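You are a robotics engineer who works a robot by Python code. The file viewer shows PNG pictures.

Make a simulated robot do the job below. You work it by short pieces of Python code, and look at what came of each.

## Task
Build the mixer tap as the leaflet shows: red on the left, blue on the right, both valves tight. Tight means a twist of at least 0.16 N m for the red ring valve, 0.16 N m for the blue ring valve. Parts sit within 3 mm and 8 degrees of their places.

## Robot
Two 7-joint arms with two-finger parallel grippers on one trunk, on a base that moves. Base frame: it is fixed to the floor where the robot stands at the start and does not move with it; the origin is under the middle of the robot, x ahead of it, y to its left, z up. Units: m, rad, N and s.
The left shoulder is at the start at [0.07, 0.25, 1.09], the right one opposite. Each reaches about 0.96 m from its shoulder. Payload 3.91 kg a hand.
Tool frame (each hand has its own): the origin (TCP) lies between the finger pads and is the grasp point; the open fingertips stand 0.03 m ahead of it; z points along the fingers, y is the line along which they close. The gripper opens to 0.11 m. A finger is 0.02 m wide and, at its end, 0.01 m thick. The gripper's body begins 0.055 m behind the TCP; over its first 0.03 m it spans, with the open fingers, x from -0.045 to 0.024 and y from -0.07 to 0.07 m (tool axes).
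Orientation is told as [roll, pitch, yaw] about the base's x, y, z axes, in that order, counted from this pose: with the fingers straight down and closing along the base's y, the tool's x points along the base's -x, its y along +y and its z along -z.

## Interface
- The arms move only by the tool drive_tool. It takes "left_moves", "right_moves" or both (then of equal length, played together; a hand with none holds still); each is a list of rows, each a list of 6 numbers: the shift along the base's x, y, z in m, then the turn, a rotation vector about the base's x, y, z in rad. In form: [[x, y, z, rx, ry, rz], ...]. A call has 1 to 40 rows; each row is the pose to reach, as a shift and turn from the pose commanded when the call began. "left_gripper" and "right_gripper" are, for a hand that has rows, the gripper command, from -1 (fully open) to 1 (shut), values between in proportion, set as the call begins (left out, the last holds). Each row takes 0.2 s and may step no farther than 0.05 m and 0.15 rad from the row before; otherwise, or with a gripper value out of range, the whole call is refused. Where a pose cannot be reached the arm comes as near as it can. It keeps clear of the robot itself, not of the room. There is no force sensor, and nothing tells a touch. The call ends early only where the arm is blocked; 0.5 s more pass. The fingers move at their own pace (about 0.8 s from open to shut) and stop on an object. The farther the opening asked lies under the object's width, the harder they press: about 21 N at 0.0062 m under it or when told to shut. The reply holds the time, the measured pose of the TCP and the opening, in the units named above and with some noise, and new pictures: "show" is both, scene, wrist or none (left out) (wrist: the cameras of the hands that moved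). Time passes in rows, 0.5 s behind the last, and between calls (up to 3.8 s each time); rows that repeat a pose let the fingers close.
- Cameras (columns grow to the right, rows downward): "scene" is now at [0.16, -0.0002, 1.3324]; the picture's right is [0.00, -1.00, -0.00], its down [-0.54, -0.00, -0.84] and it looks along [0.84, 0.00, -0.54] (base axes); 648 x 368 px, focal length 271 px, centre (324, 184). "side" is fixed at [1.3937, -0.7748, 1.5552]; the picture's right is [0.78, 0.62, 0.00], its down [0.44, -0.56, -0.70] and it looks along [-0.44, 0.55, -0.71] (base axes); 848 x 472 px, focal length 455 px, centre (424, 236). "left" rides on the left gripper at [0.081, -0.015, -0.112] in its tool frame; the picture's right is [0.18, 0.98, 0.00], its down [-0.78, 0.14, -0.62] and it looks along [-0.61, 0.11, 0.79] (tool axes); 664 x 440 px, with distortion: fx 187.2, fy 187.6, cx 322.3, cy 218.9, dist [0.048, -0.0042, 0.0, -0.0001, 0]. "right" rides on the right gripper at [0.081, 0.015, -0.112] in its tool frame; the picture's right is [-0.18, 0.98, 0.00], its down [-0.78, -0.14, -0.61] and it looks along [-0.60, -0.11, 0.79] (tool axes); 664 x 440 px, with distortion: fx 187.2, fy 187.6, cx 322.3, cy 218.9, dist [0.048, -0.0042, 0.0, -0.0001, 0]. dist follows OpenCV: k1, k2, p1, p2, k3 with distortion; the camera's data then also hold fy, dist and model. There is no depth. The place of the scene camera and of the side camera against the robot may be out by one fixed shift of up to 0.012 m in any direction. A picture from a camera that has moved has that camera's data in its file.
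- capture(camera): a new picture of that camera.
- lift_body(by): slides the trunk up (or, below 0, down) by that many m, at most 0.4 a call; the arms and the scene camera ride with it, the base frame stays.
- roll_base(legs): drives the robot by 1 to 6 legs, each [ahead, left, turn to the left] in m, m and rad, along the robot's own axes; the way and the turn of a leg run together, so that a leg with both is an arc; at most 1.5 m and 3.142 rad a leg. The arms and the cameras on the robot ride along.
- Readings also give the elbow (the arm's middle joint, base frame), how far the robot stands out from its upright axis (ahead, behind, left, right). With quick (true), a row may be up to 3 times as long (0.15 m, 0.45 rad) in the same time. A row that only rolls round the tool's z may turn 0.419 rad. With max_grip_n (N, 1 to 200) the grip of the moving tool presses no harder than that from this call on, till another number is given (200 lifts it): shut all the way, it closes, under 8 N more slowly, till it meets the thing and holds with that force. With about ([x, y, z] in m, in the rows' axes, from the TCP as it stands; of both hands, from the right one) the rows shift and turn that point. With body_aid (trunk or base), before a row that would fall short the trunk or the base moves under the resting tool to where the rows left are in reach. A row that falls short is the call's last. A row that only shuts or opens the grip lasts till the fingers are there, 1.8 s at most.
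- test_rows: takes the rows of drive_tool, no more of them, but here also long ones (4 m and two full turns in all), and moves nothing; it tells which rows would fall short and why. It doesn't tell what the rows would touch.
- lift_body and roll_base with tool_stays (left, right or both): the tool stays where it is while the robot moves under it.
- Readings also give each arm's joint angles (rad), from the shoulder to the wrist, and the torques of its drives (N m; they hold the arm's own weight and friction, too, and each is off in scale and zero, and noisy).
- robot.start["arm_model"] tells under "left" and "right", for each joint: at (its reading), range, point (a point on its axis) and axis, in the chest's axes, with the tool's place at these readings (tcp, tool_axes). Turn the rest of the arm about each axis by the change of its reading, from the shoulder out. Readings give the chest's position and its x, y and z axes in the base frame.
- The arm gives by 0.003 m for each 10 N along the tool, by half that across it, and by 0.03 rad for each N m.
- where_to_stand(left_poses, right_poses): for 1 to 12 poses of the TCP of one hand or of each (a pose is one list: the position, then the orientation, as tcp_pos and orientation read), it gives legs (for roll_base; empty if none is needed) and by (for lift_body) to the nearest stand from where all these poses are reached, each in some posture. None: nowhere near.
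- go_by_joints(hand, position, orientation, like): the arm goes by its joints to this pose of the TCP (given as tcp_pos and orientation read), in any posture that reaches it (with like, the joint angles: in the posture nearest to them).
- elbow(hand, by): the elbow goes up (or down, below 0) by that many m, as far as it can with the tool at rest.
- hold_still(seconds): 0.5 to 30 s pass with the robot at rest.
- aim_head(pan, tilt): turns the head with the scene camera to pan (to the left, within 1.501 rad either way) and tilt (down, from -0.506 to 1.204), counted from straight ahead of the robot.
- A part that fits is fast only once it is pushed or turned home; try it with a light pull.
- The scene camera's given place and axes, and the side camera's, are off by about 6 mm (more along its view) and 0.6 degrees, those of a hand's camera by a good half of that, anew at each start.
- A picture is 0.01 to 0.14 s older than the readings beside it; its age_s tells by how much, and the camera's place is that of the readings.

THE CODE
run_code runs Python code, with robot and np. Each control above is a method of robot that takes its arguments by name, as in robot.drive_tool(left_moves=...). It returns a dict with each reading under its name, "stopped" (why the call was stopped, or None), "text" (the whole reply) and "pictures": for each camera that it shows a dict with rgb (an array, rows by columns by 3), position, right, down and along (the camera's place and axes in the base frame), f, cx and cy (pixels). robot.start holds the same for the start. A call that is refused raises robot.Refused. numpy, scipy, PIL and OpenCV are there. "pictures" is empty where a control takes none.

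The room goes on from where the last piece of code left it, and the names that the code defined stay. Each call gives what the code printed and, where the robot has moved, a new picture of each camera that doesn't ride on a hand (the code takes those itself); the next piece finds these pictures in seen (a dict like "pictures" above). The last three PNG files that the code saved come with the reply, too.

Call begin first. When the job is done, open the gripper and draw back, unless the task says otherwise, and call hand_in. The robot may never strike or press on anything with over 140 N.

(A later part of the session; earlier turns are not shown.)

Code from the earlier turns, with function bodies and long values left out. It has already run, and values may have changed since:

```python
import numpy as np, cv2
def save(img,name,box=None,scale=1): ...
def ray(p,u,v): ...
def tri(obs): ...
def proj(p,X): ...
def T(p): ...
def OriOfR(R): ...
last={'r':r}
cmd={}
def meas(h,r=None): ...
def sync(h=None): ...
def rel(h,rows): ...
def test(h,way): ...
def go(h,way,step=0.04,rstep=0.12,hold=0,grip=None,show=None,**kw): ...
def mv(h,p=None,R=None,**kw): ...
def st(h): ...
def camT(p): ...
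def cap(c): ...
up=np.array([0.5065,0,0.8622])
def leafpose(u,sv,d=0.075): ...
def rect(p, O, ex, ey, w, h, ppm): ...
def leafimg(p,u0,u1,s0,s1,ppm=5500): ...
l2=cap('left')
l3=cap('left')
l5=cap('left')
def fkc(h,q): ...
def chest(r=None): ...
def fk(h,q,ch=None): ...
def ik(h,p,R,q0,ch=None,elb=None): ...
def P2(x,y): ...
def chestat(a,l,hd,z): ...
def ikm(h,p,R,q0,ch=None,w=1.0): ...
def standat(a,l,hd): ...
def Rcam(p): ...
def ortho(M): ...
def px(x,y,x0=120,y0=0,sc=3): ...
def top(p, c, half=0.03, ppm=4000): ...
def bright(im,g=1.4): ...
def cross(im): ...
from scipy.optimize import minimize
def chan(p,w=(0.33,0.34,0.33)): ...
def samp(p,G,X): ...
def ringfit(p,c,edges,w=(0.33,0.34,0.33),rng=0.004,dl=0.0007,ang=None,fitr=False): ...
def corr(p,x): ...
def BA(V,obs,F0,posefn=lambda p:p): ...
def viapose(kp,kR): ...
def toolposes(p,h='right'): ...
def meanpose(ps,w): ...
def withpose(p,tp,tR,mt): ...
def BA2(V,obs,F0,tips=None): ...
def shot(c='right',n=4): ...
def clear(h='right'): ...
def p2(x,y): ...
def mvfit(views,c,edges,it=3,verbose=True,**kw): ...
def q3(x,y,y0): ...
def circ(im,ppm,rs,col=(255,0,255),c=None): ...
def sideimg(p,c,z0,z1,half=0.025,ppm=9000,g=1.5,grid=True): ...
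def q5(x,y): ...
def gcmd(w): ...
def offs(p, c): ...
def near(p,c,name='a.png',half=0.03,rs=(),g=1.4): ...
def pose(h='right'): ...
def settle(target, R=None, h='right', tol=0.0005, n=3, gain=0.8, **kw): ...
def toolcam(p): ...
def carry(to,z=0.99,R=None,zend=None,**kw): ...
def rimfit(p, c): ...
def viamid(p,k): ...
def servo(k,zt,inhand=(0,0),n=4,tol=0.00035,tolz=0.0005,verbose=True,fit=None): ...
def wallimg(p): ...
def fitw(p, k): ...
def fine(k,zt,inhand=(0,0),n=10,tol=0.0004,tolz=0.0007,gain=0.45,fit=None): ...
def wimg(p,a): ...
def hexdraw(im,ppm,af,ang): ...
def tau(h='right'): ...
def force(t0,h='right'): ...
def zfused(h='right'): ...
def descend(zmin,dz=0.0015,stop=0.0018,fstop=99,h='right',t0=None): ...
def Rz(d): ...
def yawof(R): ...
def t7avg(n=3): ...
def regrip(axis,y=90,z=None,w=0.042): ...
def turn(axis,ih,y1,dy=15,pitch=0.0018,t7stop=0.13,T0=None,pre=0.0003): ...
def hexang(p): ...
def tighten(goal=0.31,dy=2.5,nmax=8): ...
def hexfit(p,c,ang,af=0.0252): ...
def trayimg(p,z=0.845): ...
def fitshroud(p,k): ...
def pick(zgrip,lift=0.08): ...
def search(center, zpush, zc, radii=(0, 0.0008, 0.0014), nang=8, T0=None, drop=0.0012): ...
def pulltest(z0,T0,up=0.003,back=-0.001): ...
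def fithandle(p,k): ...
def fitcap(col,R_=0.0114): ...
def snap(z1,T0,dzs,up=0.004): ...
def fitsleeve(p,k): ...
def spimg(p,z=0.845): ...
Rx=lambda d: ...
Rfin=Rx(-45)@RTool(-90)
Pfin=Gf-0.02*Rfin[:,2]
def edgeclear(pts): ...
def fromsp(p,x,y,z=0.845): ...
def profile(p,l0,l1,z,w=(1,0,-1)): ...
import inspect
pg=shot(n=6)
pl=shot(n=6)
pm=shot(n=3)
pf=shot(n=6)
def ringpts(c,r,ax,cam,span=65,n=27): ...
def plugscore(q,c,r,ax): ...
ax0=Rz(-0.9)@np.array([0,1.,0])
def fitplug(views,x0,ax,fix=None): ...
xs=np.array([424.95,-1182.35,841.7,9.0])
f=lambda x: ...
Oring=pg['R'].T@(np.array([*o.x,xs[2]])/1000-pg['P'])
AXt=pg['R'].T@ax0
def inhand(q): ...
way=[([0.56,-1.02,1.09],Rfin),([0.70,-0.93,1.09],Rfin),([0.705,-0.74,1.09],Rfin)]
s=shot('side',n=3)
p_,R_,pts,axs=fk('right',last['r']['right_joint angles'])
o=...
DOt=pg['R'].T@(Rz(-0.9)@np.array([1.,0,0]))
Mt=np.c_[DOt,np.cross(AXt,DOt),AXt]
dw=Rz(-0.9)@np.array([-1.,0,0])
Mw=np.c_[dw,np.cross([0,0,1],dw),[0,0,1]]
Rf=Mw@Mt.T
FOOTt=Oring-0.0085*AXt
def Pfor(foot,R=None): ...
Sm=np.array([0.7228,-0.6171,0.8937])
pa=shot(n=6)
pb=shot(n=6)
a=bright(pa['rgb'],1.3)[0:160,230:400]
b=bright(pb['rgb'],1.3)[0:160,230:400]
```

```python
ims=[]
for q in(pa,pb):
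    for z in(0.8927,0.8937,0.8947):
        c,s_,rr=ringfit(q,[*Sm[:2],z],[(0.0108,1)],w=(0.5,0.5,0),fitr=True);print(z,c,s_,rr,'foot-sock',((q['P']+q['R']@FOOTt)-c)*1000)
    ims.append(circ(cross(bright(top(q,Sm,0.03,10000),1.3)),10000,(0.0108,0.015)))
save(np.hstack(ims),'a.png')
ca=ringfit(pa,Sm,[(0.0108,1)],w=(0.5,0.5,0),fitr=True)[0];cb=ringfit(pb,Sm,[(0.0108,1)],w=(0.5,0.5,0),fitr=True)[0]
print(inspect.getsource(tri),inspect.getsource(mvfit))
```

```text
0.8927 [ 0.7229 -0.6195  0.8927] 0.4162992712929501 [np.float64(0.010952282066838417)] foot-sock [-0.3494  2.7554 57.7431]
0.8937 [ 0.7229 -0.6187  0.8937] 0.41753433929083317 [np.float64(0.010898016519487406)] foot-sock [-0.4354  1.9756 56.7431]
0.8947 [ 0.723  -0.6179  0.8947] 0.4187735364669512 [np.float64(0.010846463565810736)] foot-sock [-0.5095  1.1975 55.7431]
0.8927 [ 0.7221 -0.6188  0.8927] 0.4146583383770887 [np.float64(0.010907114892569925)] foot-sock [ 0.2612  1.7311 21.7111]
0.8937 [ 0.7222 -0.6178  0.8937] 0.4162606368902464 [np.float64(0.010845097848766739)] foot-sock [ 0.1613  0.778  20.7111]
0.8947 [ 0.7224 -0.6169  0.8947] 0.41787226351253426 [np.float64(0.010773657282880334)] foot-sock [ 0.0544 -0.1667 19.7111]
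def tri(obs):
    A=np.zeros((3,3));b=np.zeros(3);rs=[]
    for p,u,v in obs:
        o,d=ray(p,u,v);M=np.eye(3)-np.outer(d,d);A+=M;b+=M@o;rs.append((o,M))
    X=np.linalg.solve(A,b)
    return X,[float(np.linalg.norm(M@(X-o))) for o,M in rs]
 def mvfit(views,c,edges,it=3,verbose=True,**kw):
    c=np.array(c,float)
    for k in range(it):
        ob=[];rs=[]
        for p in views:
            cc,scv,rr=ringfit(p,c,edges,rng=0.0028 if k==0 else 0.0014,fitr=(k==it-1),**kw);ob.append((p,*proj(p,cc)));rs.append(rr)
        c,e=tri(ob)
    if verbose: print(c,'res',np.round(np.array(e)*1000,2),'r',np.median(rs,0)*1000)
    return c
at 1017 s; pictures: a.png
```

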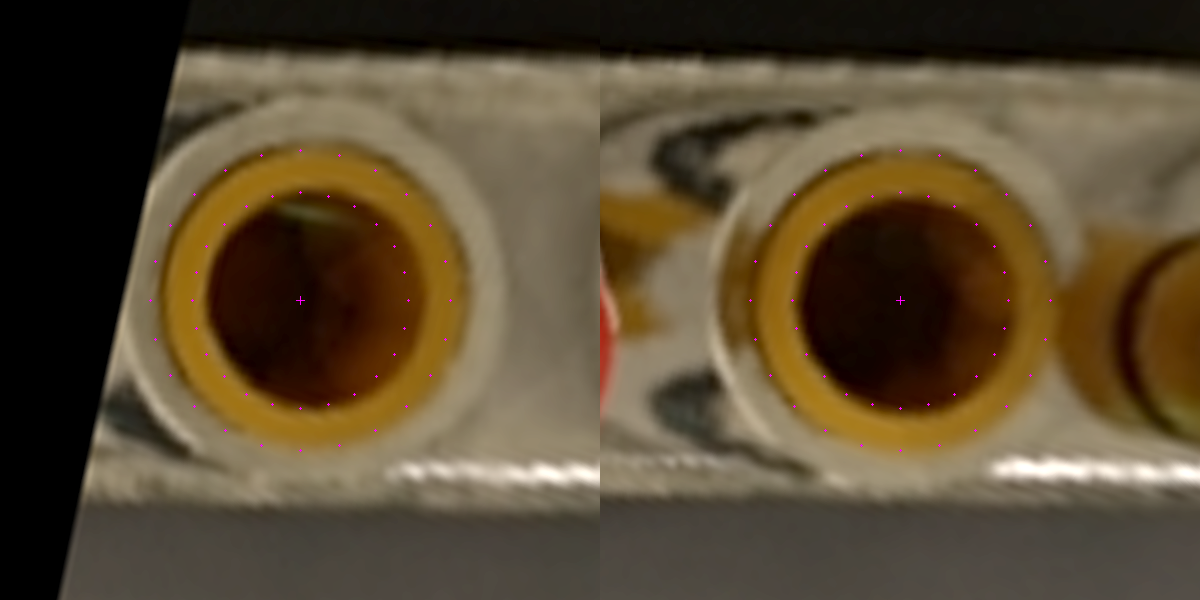

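```python
Sx=np.array([0.7228,-0.6175])
mv('right',Pfor([*Sx,0.900]),step=0.004,hold=2);T0=tau()
pc=shot(n=6);c=ringfit(pc,Sm,[(0.0108,1)],w=(0.5,0.5,0),fitr=True,ang=np.arange(-20,200,5))[0];print('foot-sock',((pc['P']+pc['R']@FOOTt)-c)*1000)
zoff=Pfor([0,0,0])[2];print('zoff',zoff)
ok=descend(0.884+zoff,dz=0.002,stop=0.0025,fstop=5,t0=T0);print(ok)
pd=shot(n=6)
a=bright(pc['rgb'],1.3)[20:160,240:390];b=bright(pd['rgb'],1.3)[20:160,240:390]
save(np.hstack([a,b]),'a.png',None,5);print(inhand(pd))
```

```text
foot-sock [-0.0809  0.641   5.7404]
zoff 0.12012116139609709
z 1.0181 P [ 0.7229 -0.6041  1.018 ] err [-0.1 -0.4 -0.1] F [-0.1 -0.4 -0.4] t7 -0.02
z 1.0161 P [ 0.723  -0.6034  1.0159] err [-0.1  0.4 -0.3] F [-0.3 -0.2 -0.4] t7 0.01
z 1.0141 P [ 0.7222 -0.6038  1.0136] err [-0.9 -0.1 -0.5] F [ 0.   0.1 -0.4] t7 -0.03
z 1.0121 P [ 0.7232 -0.6045  1.0117] err [ 0.2 -0.7 -0.4] F [-0.1 -0.4 -0.6] t7 -0.04
z 1.0101 P [ 0.7233 -0.6045  1.0102] err [ 0.2 -0.8  0.1] F [-0.2 -0.3 -0.4] t7 -0.05
z 1.0081 P [ 0.7225 -0.6048  1.0085] err [-0.6 -1.1  0.4] F [ 0.5  0.  -0.6] t7 -0.08
z 1.0061 P [ 0.7233 -0.6043  1.005 ] err [ 0.2 -0.5 -1.1] F [-0.   0.3 -0.1] t7 0.0
z 1.0041 P [ 0.7231 -0.6038  1.0045] err [ 0.  -0.   0.4] F [-0.   0.4  0.1] t7 0.0
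True
(array([-0.6299,  0.1711]), np.float64(1.1091747283935547), array([ 0.7228, -0.6179,  0.8928]))
at 1023 s; pictures: scene, side, a.png
```

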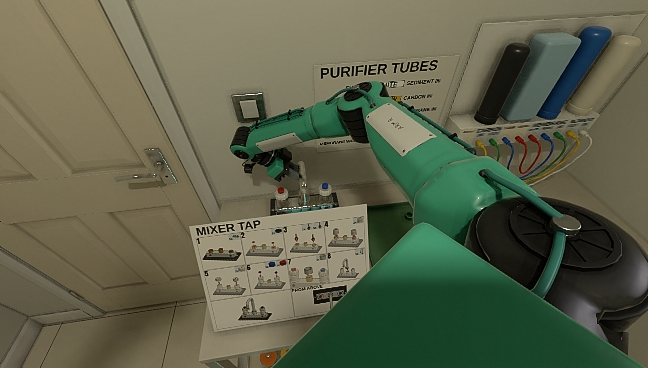

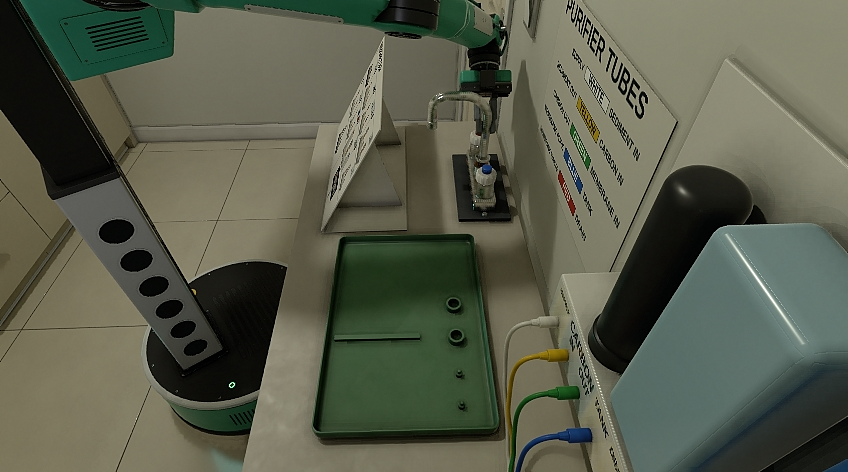

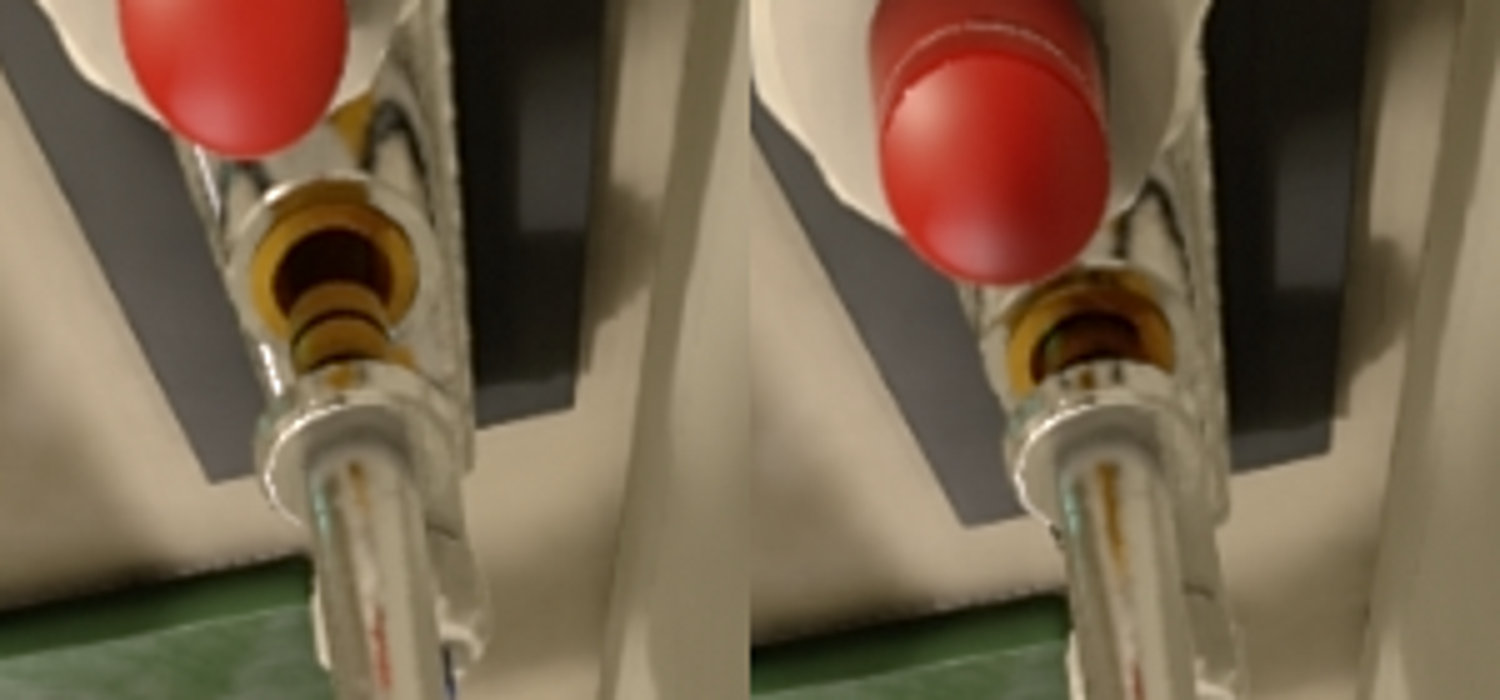

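```python
ok=descend(0.8665+zoff,dz=0.0015,stop=0.004,fstop=6,t0=T0);print(ok);st('right')
pe=shot(n=6)
a=bright(pd['rgb'],1.3)[20:160,240:390];b=bright(pe['rgb'],1.3)[20:160,240:390]
save(np.hstack([a,b]),'a.png',None,5);print(pe['P']+pe['R']@FOOTt)
```

```text
z 1.0026 P [ 0.7243 -0.6042  1.0021] err [ 1.2 -0.5 -0.5] F [ 0.2 -0.1 -0.4] t7 -0.04
z 1.0011 P [ 0.7233 -0.6035  1.0014] err [0.3 0.2 0.3] F [ 0.1  0.4 -0.2] t7 -0.08
z 0.9996 P [ 0.7228 -0.6031  0.9988] err [-0.3  0.6 -0.8] F [ 0.1  0.2 -0.2] t7 0.0
z 0.9981 P [ 0.7223 -0.6039  0.9976] err [-0.8 -0.1 -0.6] F [ 0.5  0.3 -0.4] t7 -0.08
z 0.9966 P [ 0.7235 -0.6034  0.9966] err [ 0.4  0.3 -0.1] F [ 0.2 -0.  -0.3] t7 -0.07
z 0.9951 P [ 0.723  -0.6044  0.9942] err [-0.1 -0.7 -0.9] F [-0.3  0.  -0.2] t7 -0.03
z 0.9936 P [ 0.723  -0.6042  0.9937] err [-0.  -0.4  0. ] F [-0.2  0.4  0. ] t7 0.03
z 0.9921 P [ 0.7228 -0.6046  0.9911] err [-0.3 -0.8 -1. ] F [ 0.1  0.8 -0.3] t7 -0.05
z 0.9906 P [ 0.723  -0.603   0.9899] err [-0.1  0.8 -0.7] F [-0.1 -0.  -0. ] t7 -0.05
z 0.9891 P [ 0.7222 -0.6038  0.9891] err [-0.8 -0.   0. ] F [-1.9  0.6 -0.3] t7 -0.27
z 0.9876 P [ 0.7222 -0.6038  0.9891] err [-0.9 -0.   1.5] F [-2.5 -0.   3.5] t7 -0.16
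z 0.9866 P [ 0.7222 -0.6038  0.9891] err [-0.9 -0.   2.5] F [-3.  -1.   6.1] t7 -0.17
False
right t 1030.1 p [ 0.7223 -0.6037  0.9894] err [-0.8224  0.0192  2.7788] rpy [  0.63 -44.81 -91.09] w 0.0197 
   q [1.363, 0.553, -1.923, 1.021, 1.318, -1.791, 2.717] tau [25.57, 2.2, 6.37, -3.29, -0.39, 0.39, -0.17] elb [ 0.5481 -0.7527  1.295 ] chz 1.3765
[ 0.723  -0.6174  0.8683]
at 1030 s; pictures: scene, side, a.png
```

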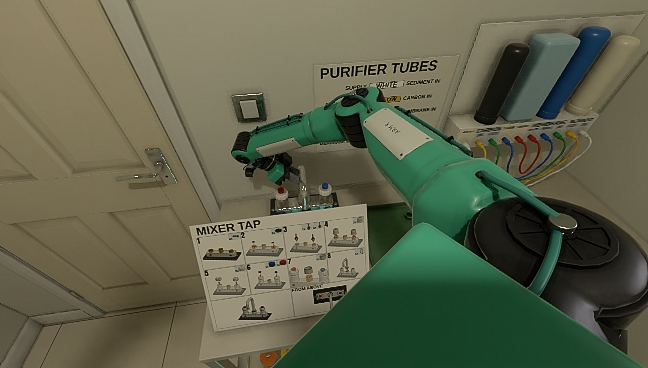

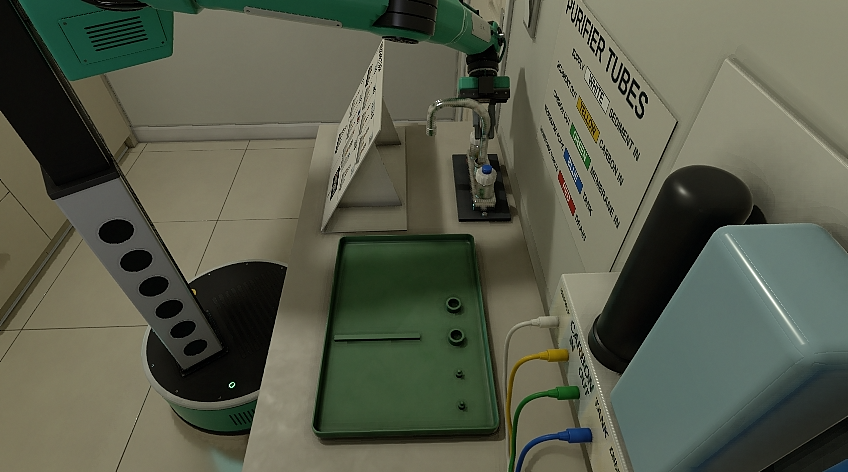

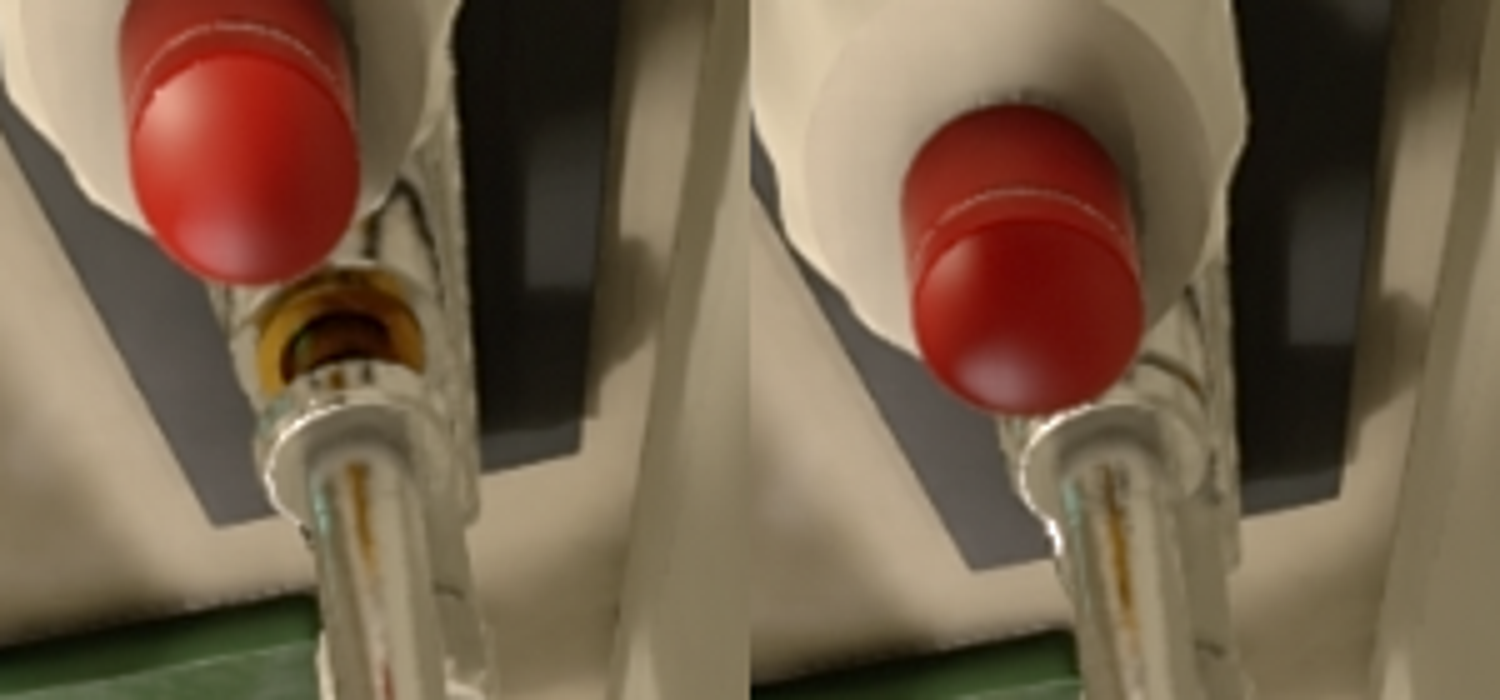

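```python
c0=cmd['right'][0].copy()
for z in(0.985,0.9835,0.989,0.991,0.993,0.989):
    mv('right',[*c0[:2],z],hold=2,step=0.002);P=zfused();print('cmd %.4f'%z,P,force(T0).round(1),np.degrees(OriOfR(meas('right')[1])).round(2),tau()[6])
pg2=shot(n=6)
a=bright(pe['rgb'],1.3)[20:260,150:440];b=bright(pg2['rgb'],1.3)[20:260,150:440]
save(np.hstack([a,b]),'a.png',None,3)
```

```text
cmd 0.9850 [ 0.7222 -0.6038  0.9891] [-4.3 -2.7 11.6] [  0.63 -44.81 -91.09] -0.07
cmd 0.9835 [ 0.7219 -0.6036  0.9893] [-4.7 -3.2 14.1] [  0.63 -44.92 -91.03] -0.06
cmd 0.9890 [ 0.7219 -0.6036  0.9893] [-3.5 -0.2  1.3] [  0.63 -44.92 -91.03] -0.21
cmd 0.9910 [ 0.7219 -0.6036  0.9893] [-2.9  1.2 -4. ] [  0.63 -44.81 -91.09] -0.27
cmd 0.9930 [ 0.7219 -0.6036  0.9893] [-2.   2.9 -9.5] [  0.63 -44.81 -91.09] -0.34
cmd 0.9890 [ 0.7219 -0.6036  0.9893] [-2.3  1.5 -2.2] [  0.63 -44.81 -91.09] -0.27
at 1035 s; pictures: scene, side, a.png
```

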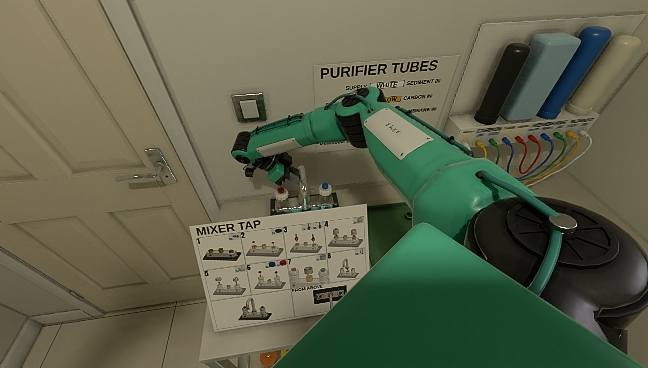

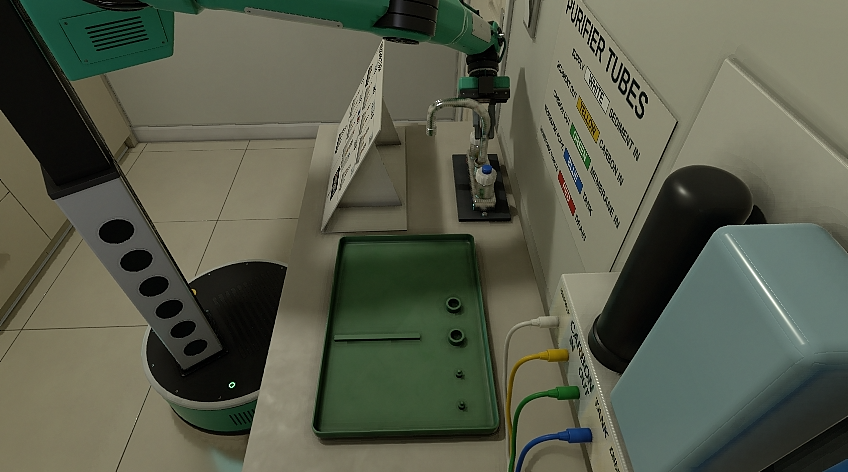

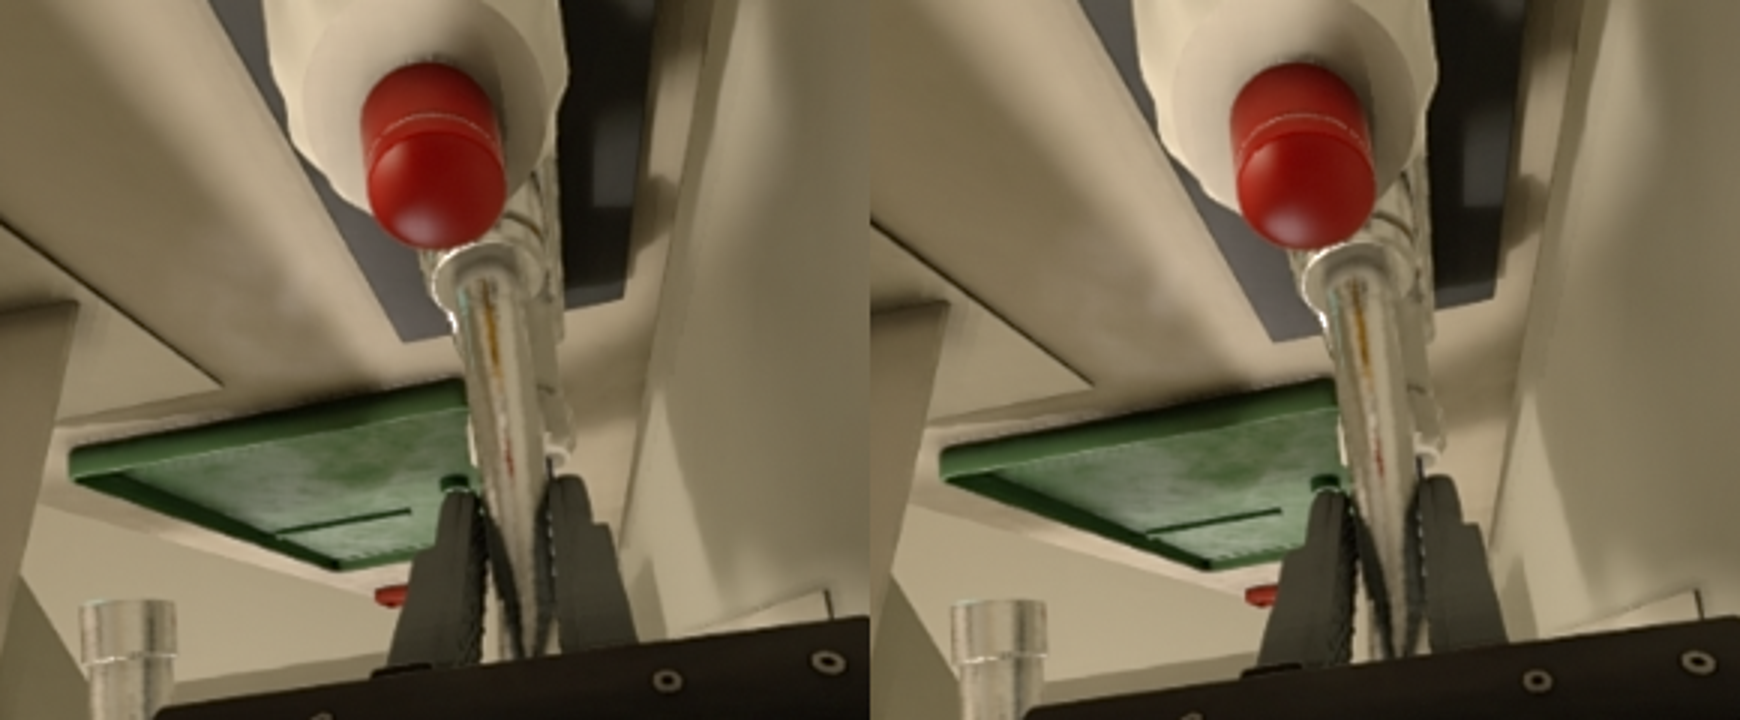

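```python
mv('right',[0.7224,-0.6037,0.9893],hold=1)
mv('right',grip=gcmd(0.045),hold=5);st('right')
F1=[shot(n=6)]
p0=cmd['right'][0].copy()
way=[(p0+[0,0.045,0.03],None)];print(test('right',way))
go('right',way,step=0.01,hold=2);st('right')
F1.append(shot(n=6))
way=[([0.68,-0.535,1.035],None)];print(test('right',way))
go('right',way,step=0.015,hold=2);st('right');print(clear())
F1.append(shot(n=6))
save(bright(F1[1]['rgb'],1.3),'a.png',(130,0,480,280),4);save(bright(F1[2]['rgb'],1.3),'b.png',(180,0,530,280),4)
```

```text
right t 1037.0 p [ 0.7227 -0.604   0.9895] err [ 0.3098 -0.2701  0.2   ] rpy [ -0.17 -44.69 -90.58] w 0.0456 
   q [1.361, 0.557, -1.915, 1.023, 1.318, -1.796, 2.712] tau [27.07, 2.86, 6.51, -2.36, -0.23, -0.5, 0.01] elb [ 0.5482 -0.7518  1.2958] chz 1.3766
every row is in reach
right t 1038.8 p [ 0.7213 -0.5588  1.0191] err [-1.0501 -0.0533 -0.2   ] rpy [ -0.17 -44.58 -90.58] w 0.0456 
   q [1.41, 0.471, -1.92, 0.96, 1.363, -1.852, 2.702] tau [27.84, 2.36, 6.42, -2.72, -0.32, -0.38, 0.05] elb [ 0.5486 -0.7163  1.3068] chz 1.3722
every row is in reach
right t 1040.3 p [ 0.6785 -0.5352  1.0349] err [-1.503  -0.1727 -0.1   ] rpy [ -0.17 -44.69 -90.58] w 0.0456 
   q [1.426, 0.482, -1.88, 1.107, 1.388, -1.922, 2.831] tau [28.22, 2.08, 7.46, -2.0, -0.16, -0.55, 0.05] elb [ 0.5488 -0.7206  1.3149] chz 1.3722
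0.1902098754616904
at 1040 s; pictures: scene, side, a.png, b.png
```

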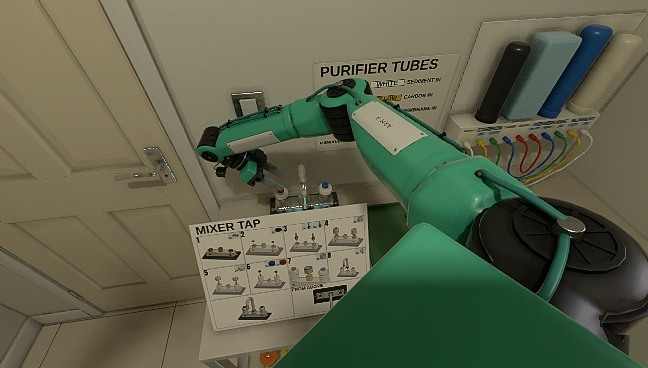

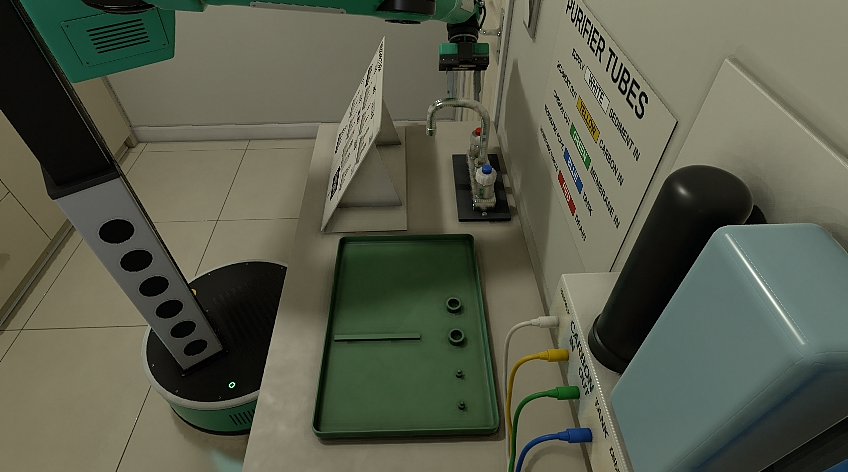

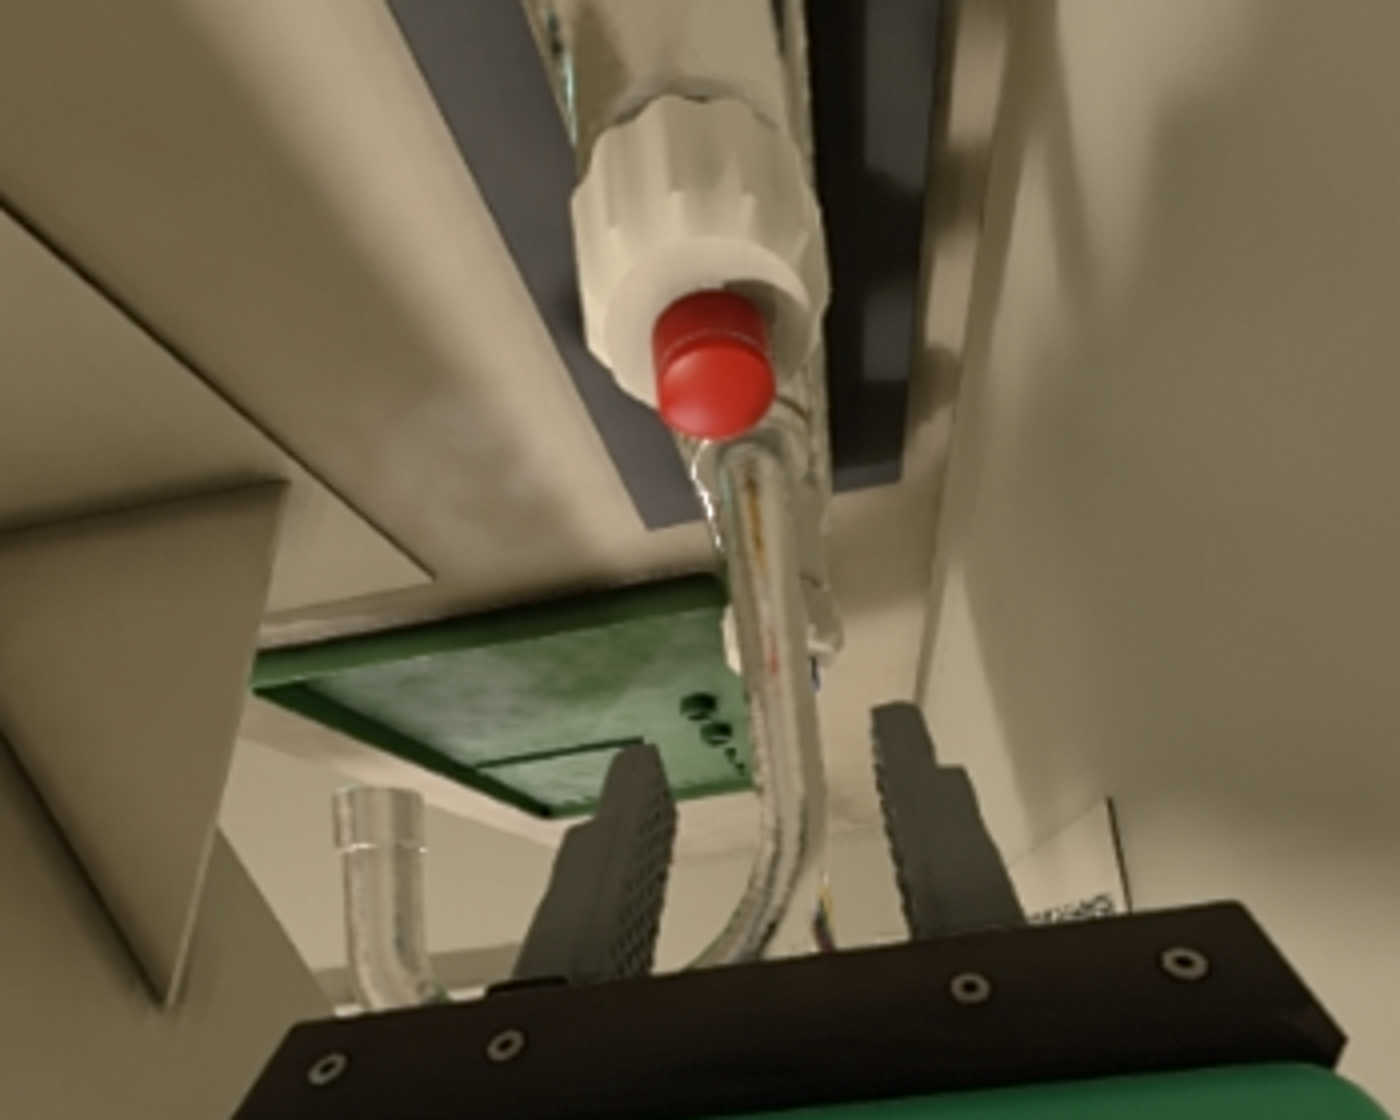

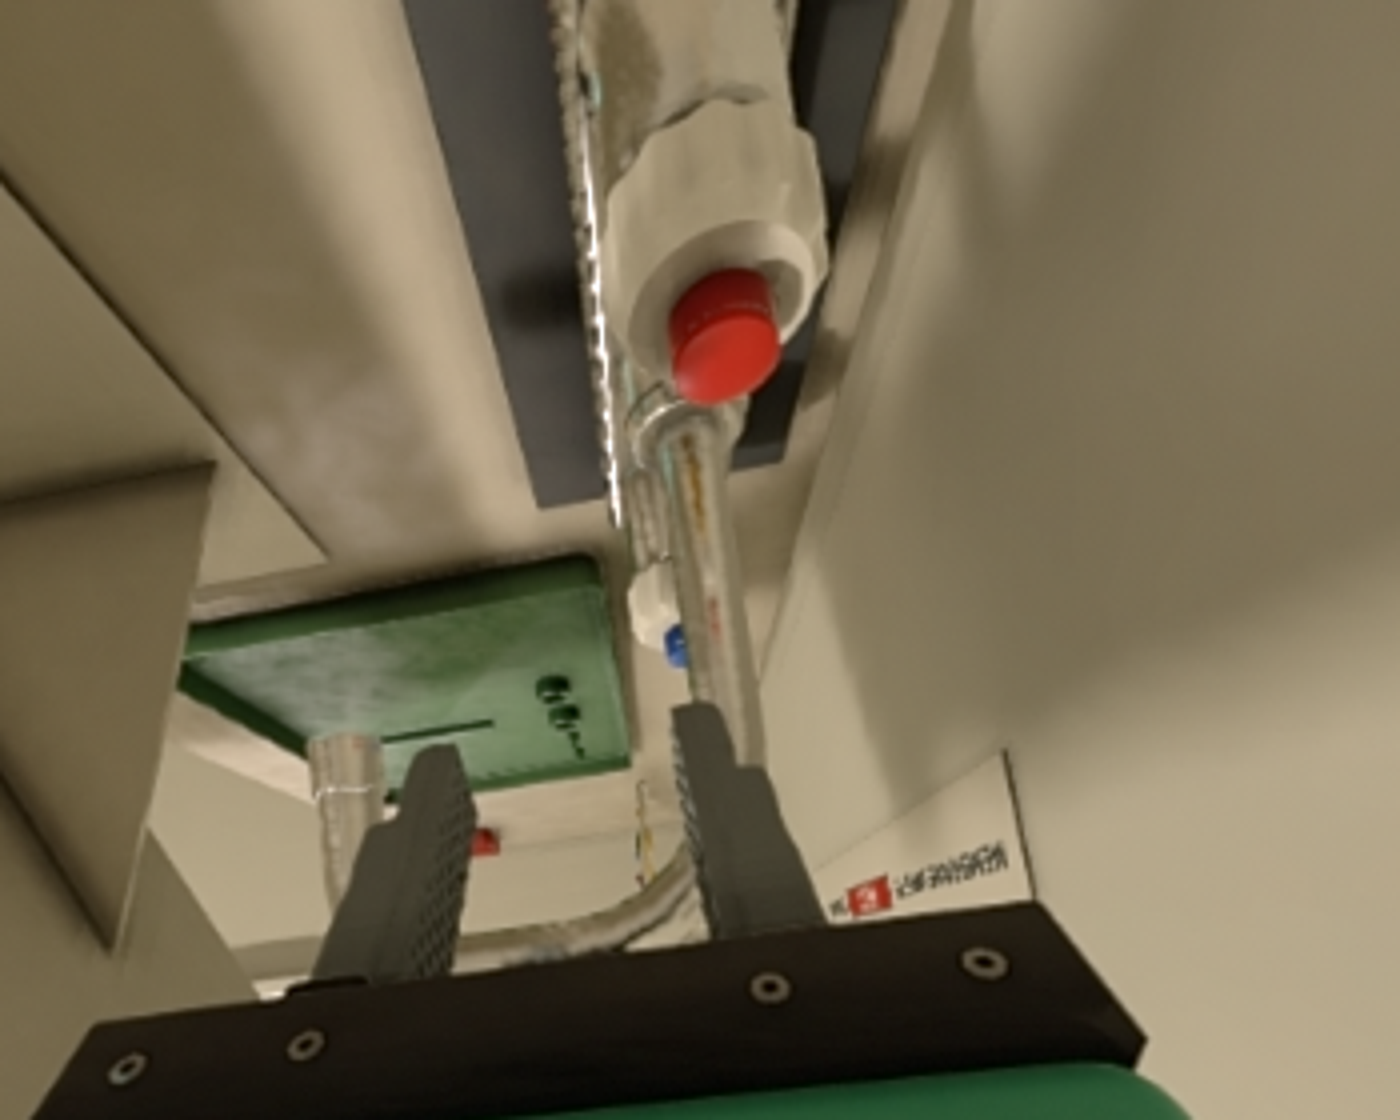

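```python
import os,glob
for k,v in list(globals().items()):
    try:
        if isinstance(v,dict) and 'rgb' in v: print(k,np.shape(v['rgb']),np.round(v['position'],3),np.round(v['along'],2))
        elif isinstance(v,(list,tuple)) and v and isinstance(v[0],dict) and 'rgb' in v[0]: print(k,'list',len(v),np.round(v[0]['position'],3))
        elif isinstance(v,np.ndarray) and v.ndim==3 and v.size>10000: print(k,'arr',v.shape)
    except Exception as e: pass
print(glob.glob('*.png'),os.getcwd())
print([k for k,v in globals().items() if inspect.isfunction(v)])
```

```text
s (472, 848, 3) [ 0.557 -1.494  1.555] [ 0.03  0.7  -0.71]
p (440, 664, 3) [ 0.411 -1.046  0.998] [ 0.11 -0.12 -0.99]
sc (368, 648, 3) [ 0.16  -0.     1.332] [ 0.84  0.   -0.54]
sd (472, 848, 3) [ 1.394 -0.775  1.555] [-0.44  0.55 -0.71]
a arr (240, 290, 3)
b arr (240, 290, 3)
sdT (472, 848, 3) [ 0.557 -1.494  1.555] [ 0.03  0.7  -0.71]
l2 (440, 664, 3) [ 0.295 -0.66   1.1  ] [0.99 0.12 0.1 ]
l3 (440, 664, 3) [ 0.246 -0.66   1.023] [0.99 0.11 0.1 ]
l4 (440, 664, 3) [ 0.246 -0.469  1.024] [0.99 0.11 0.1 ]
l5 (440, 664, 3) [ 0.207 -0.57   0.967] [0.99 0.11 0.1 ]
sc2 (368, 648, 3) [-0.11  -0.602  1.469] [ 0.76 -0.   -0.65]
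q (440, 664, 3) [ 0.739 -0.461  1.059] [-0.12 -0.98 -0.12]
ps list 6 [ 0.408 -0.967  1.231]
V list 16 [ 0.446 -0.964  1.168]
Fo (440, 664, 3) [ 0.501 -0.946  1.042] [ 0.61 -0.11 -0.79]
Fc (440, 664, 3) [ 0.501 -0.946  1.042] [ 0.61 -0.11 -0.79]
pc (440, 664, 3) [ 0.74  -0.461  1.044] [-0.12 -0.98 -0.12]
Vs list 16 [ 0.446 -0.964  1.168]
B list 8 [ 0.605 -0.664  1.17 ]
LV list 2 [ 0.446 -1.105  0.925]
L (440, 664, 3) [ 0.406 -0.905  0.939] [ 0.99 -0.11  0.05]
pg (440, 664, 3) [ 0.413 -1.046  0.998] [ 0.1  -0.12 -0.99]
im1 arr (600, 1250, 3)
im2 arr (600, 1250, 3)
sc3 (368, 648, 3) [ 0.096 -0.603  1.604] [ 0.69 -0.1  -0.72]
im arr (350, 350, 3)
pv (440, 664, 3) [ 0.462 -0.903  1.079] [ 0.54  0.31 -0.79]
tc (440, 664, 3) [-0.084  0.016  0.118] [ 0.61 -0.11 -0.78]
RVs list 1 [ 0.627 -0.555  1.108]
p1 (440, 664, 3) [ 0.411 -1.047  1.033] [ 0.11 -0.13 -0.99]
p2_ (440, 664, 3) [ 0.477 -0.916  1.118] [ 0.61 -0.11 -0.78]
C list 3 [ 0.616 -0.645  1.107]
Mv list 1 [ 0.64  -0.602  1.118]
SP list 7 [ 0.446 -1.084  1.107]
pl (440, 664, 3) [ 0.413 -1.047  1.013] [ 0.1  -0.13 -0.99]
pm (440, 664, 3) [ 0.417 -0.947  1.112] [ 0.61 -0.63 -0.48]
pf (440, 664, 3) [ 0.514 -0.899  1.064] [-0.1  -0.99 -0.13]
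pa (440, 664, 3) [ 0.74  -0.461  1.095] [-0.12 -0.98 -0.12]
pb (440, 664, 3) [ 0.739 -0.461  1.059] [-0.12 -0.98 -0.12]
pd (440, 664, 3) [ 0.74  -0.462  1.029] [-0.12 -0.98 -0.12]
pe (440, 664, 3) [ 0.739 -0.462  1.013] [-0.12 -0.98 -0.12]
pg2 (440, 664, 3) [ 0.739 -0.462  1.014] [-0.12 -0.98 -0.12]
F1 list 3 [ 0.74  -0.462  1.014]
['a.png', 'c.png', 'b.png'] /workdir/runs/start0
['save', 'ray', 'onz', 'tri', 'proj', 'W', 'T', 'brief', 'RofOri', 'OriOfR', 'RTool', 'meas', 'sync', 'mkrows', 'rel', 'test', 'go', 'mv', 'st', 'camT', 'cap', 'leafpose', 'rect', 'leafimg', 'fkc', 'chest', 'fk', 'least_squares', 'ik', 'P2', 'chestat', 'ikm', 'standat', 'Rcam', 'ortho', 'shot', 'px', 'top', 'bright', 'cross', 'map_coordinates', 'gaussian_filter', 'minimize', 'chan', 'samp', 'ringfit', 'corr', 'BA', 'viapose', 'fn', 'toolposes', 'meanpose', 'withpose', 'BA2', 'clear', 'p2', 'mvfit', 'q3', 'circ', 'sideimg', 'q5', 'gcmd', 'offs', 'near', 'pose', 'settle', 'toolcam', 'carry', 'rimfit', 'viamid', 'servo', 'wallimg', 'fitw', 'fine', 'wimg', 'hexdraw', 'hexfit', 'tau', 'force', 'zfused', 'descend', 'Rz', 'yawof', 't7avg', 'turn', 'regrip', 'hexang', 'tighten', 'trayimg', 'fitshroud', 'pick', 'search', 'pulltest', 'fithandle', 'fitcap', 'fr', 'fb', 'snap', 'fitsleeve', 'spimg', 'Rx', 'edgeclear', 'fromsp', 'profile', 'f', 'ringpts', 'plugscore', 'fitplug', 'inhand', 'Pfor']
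at 1040 s; pictures: none, as the robot has not moved
```

```python
save(bright(l5['rgb'],1.2),'a.png',(160,100,500,330),4.5)
save(bright(l3['rgb'],1.2),'b.png',(160,60,500,330),4.5)
```

```text
at 1040 s; pictures: a.png, b.png
```

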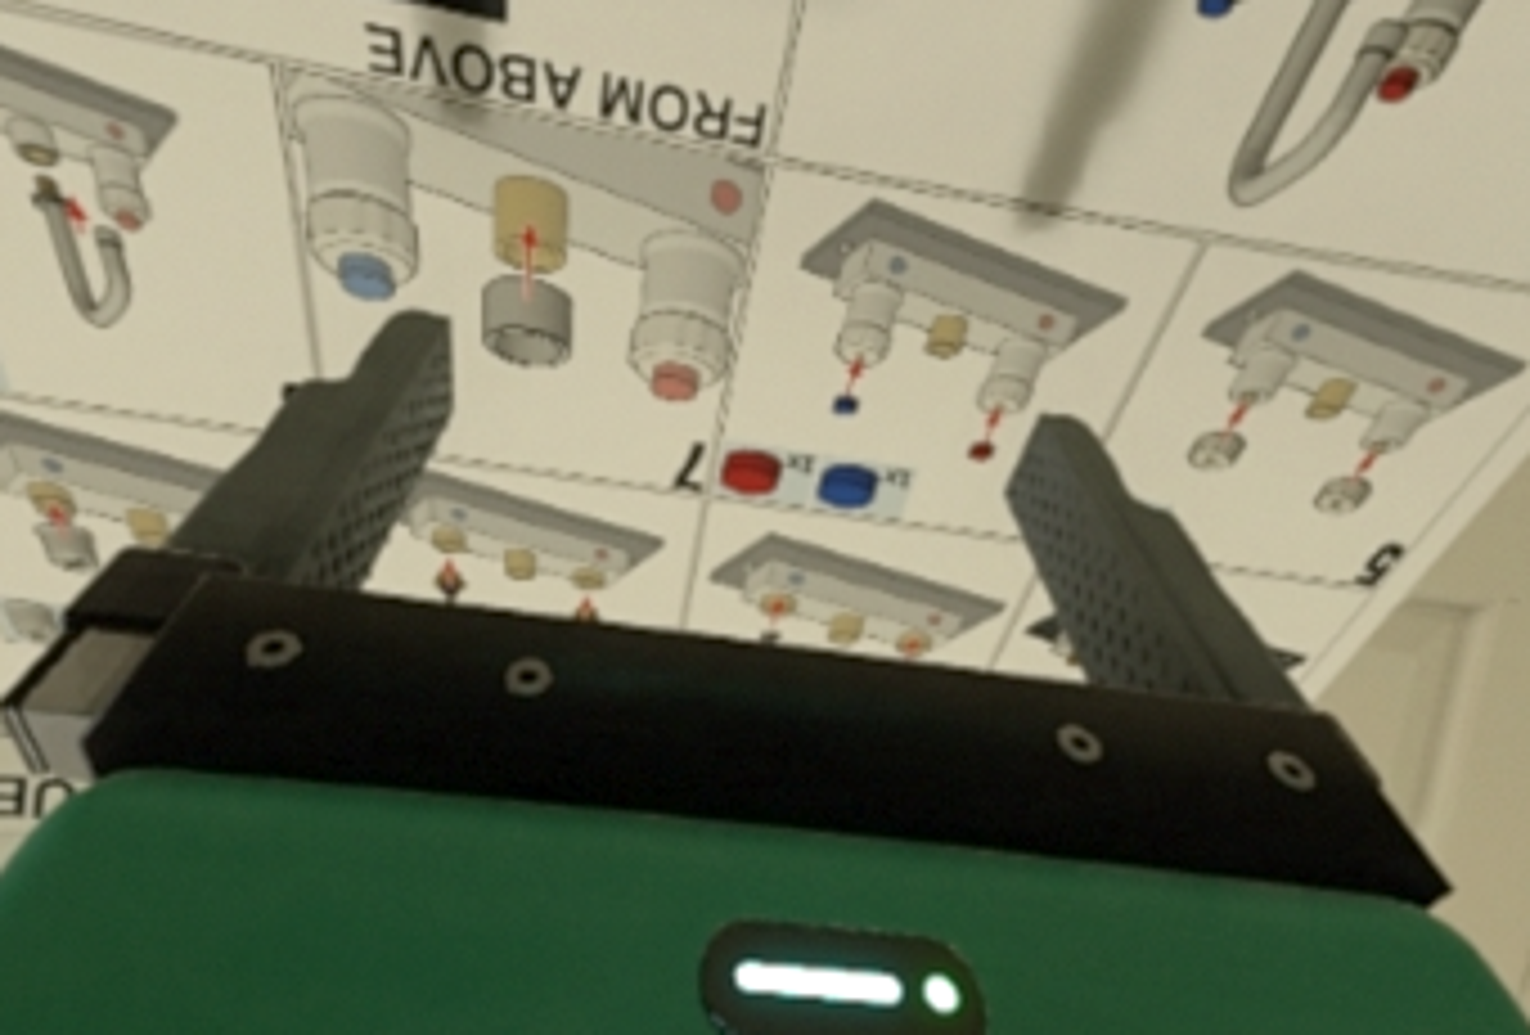

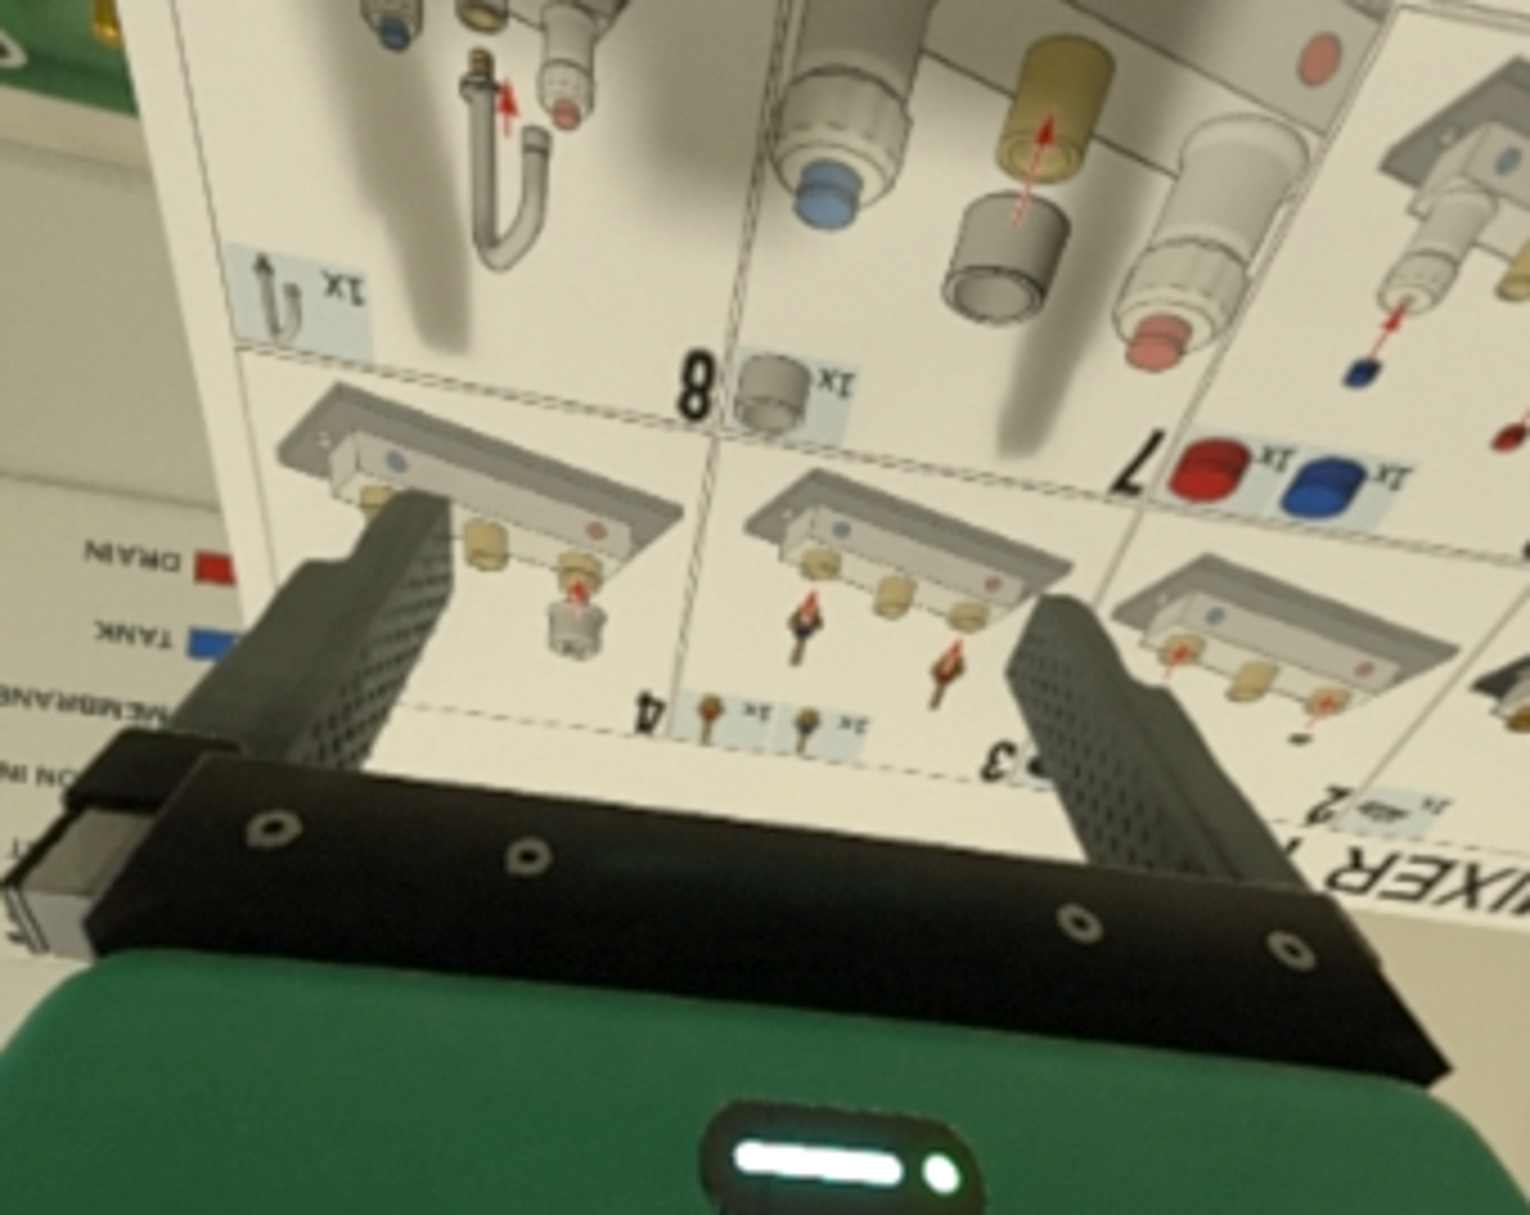

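```python
print(up)
for nm,q in(('l2',l2),('l3',l3),('l5',l5)):
    print(nm,[proj(q,leafpose(u,s_,0)).round(0) for u,s_ in((0,0),(0.2,0.1),(0.3,0.2))])
save(np.vstack([bright(leafimg(q,0.0,0.42,0.0,0.22,3400),1.2) for q in(l3,l5)]),'a.png')
```

```text
[0.5065 0.     0.8622]
l2 [array([-3512.,  2715.]), array([ 597., -146.]), array([340.,  79.])]
l3 [array([882., -41.]), array([466.,  92.]), array([321., 186.])]
l5 [array([628.,  64.]), array([336., 156.]), array([241., 220.])]
at 1040 s; pictures: a.png
```

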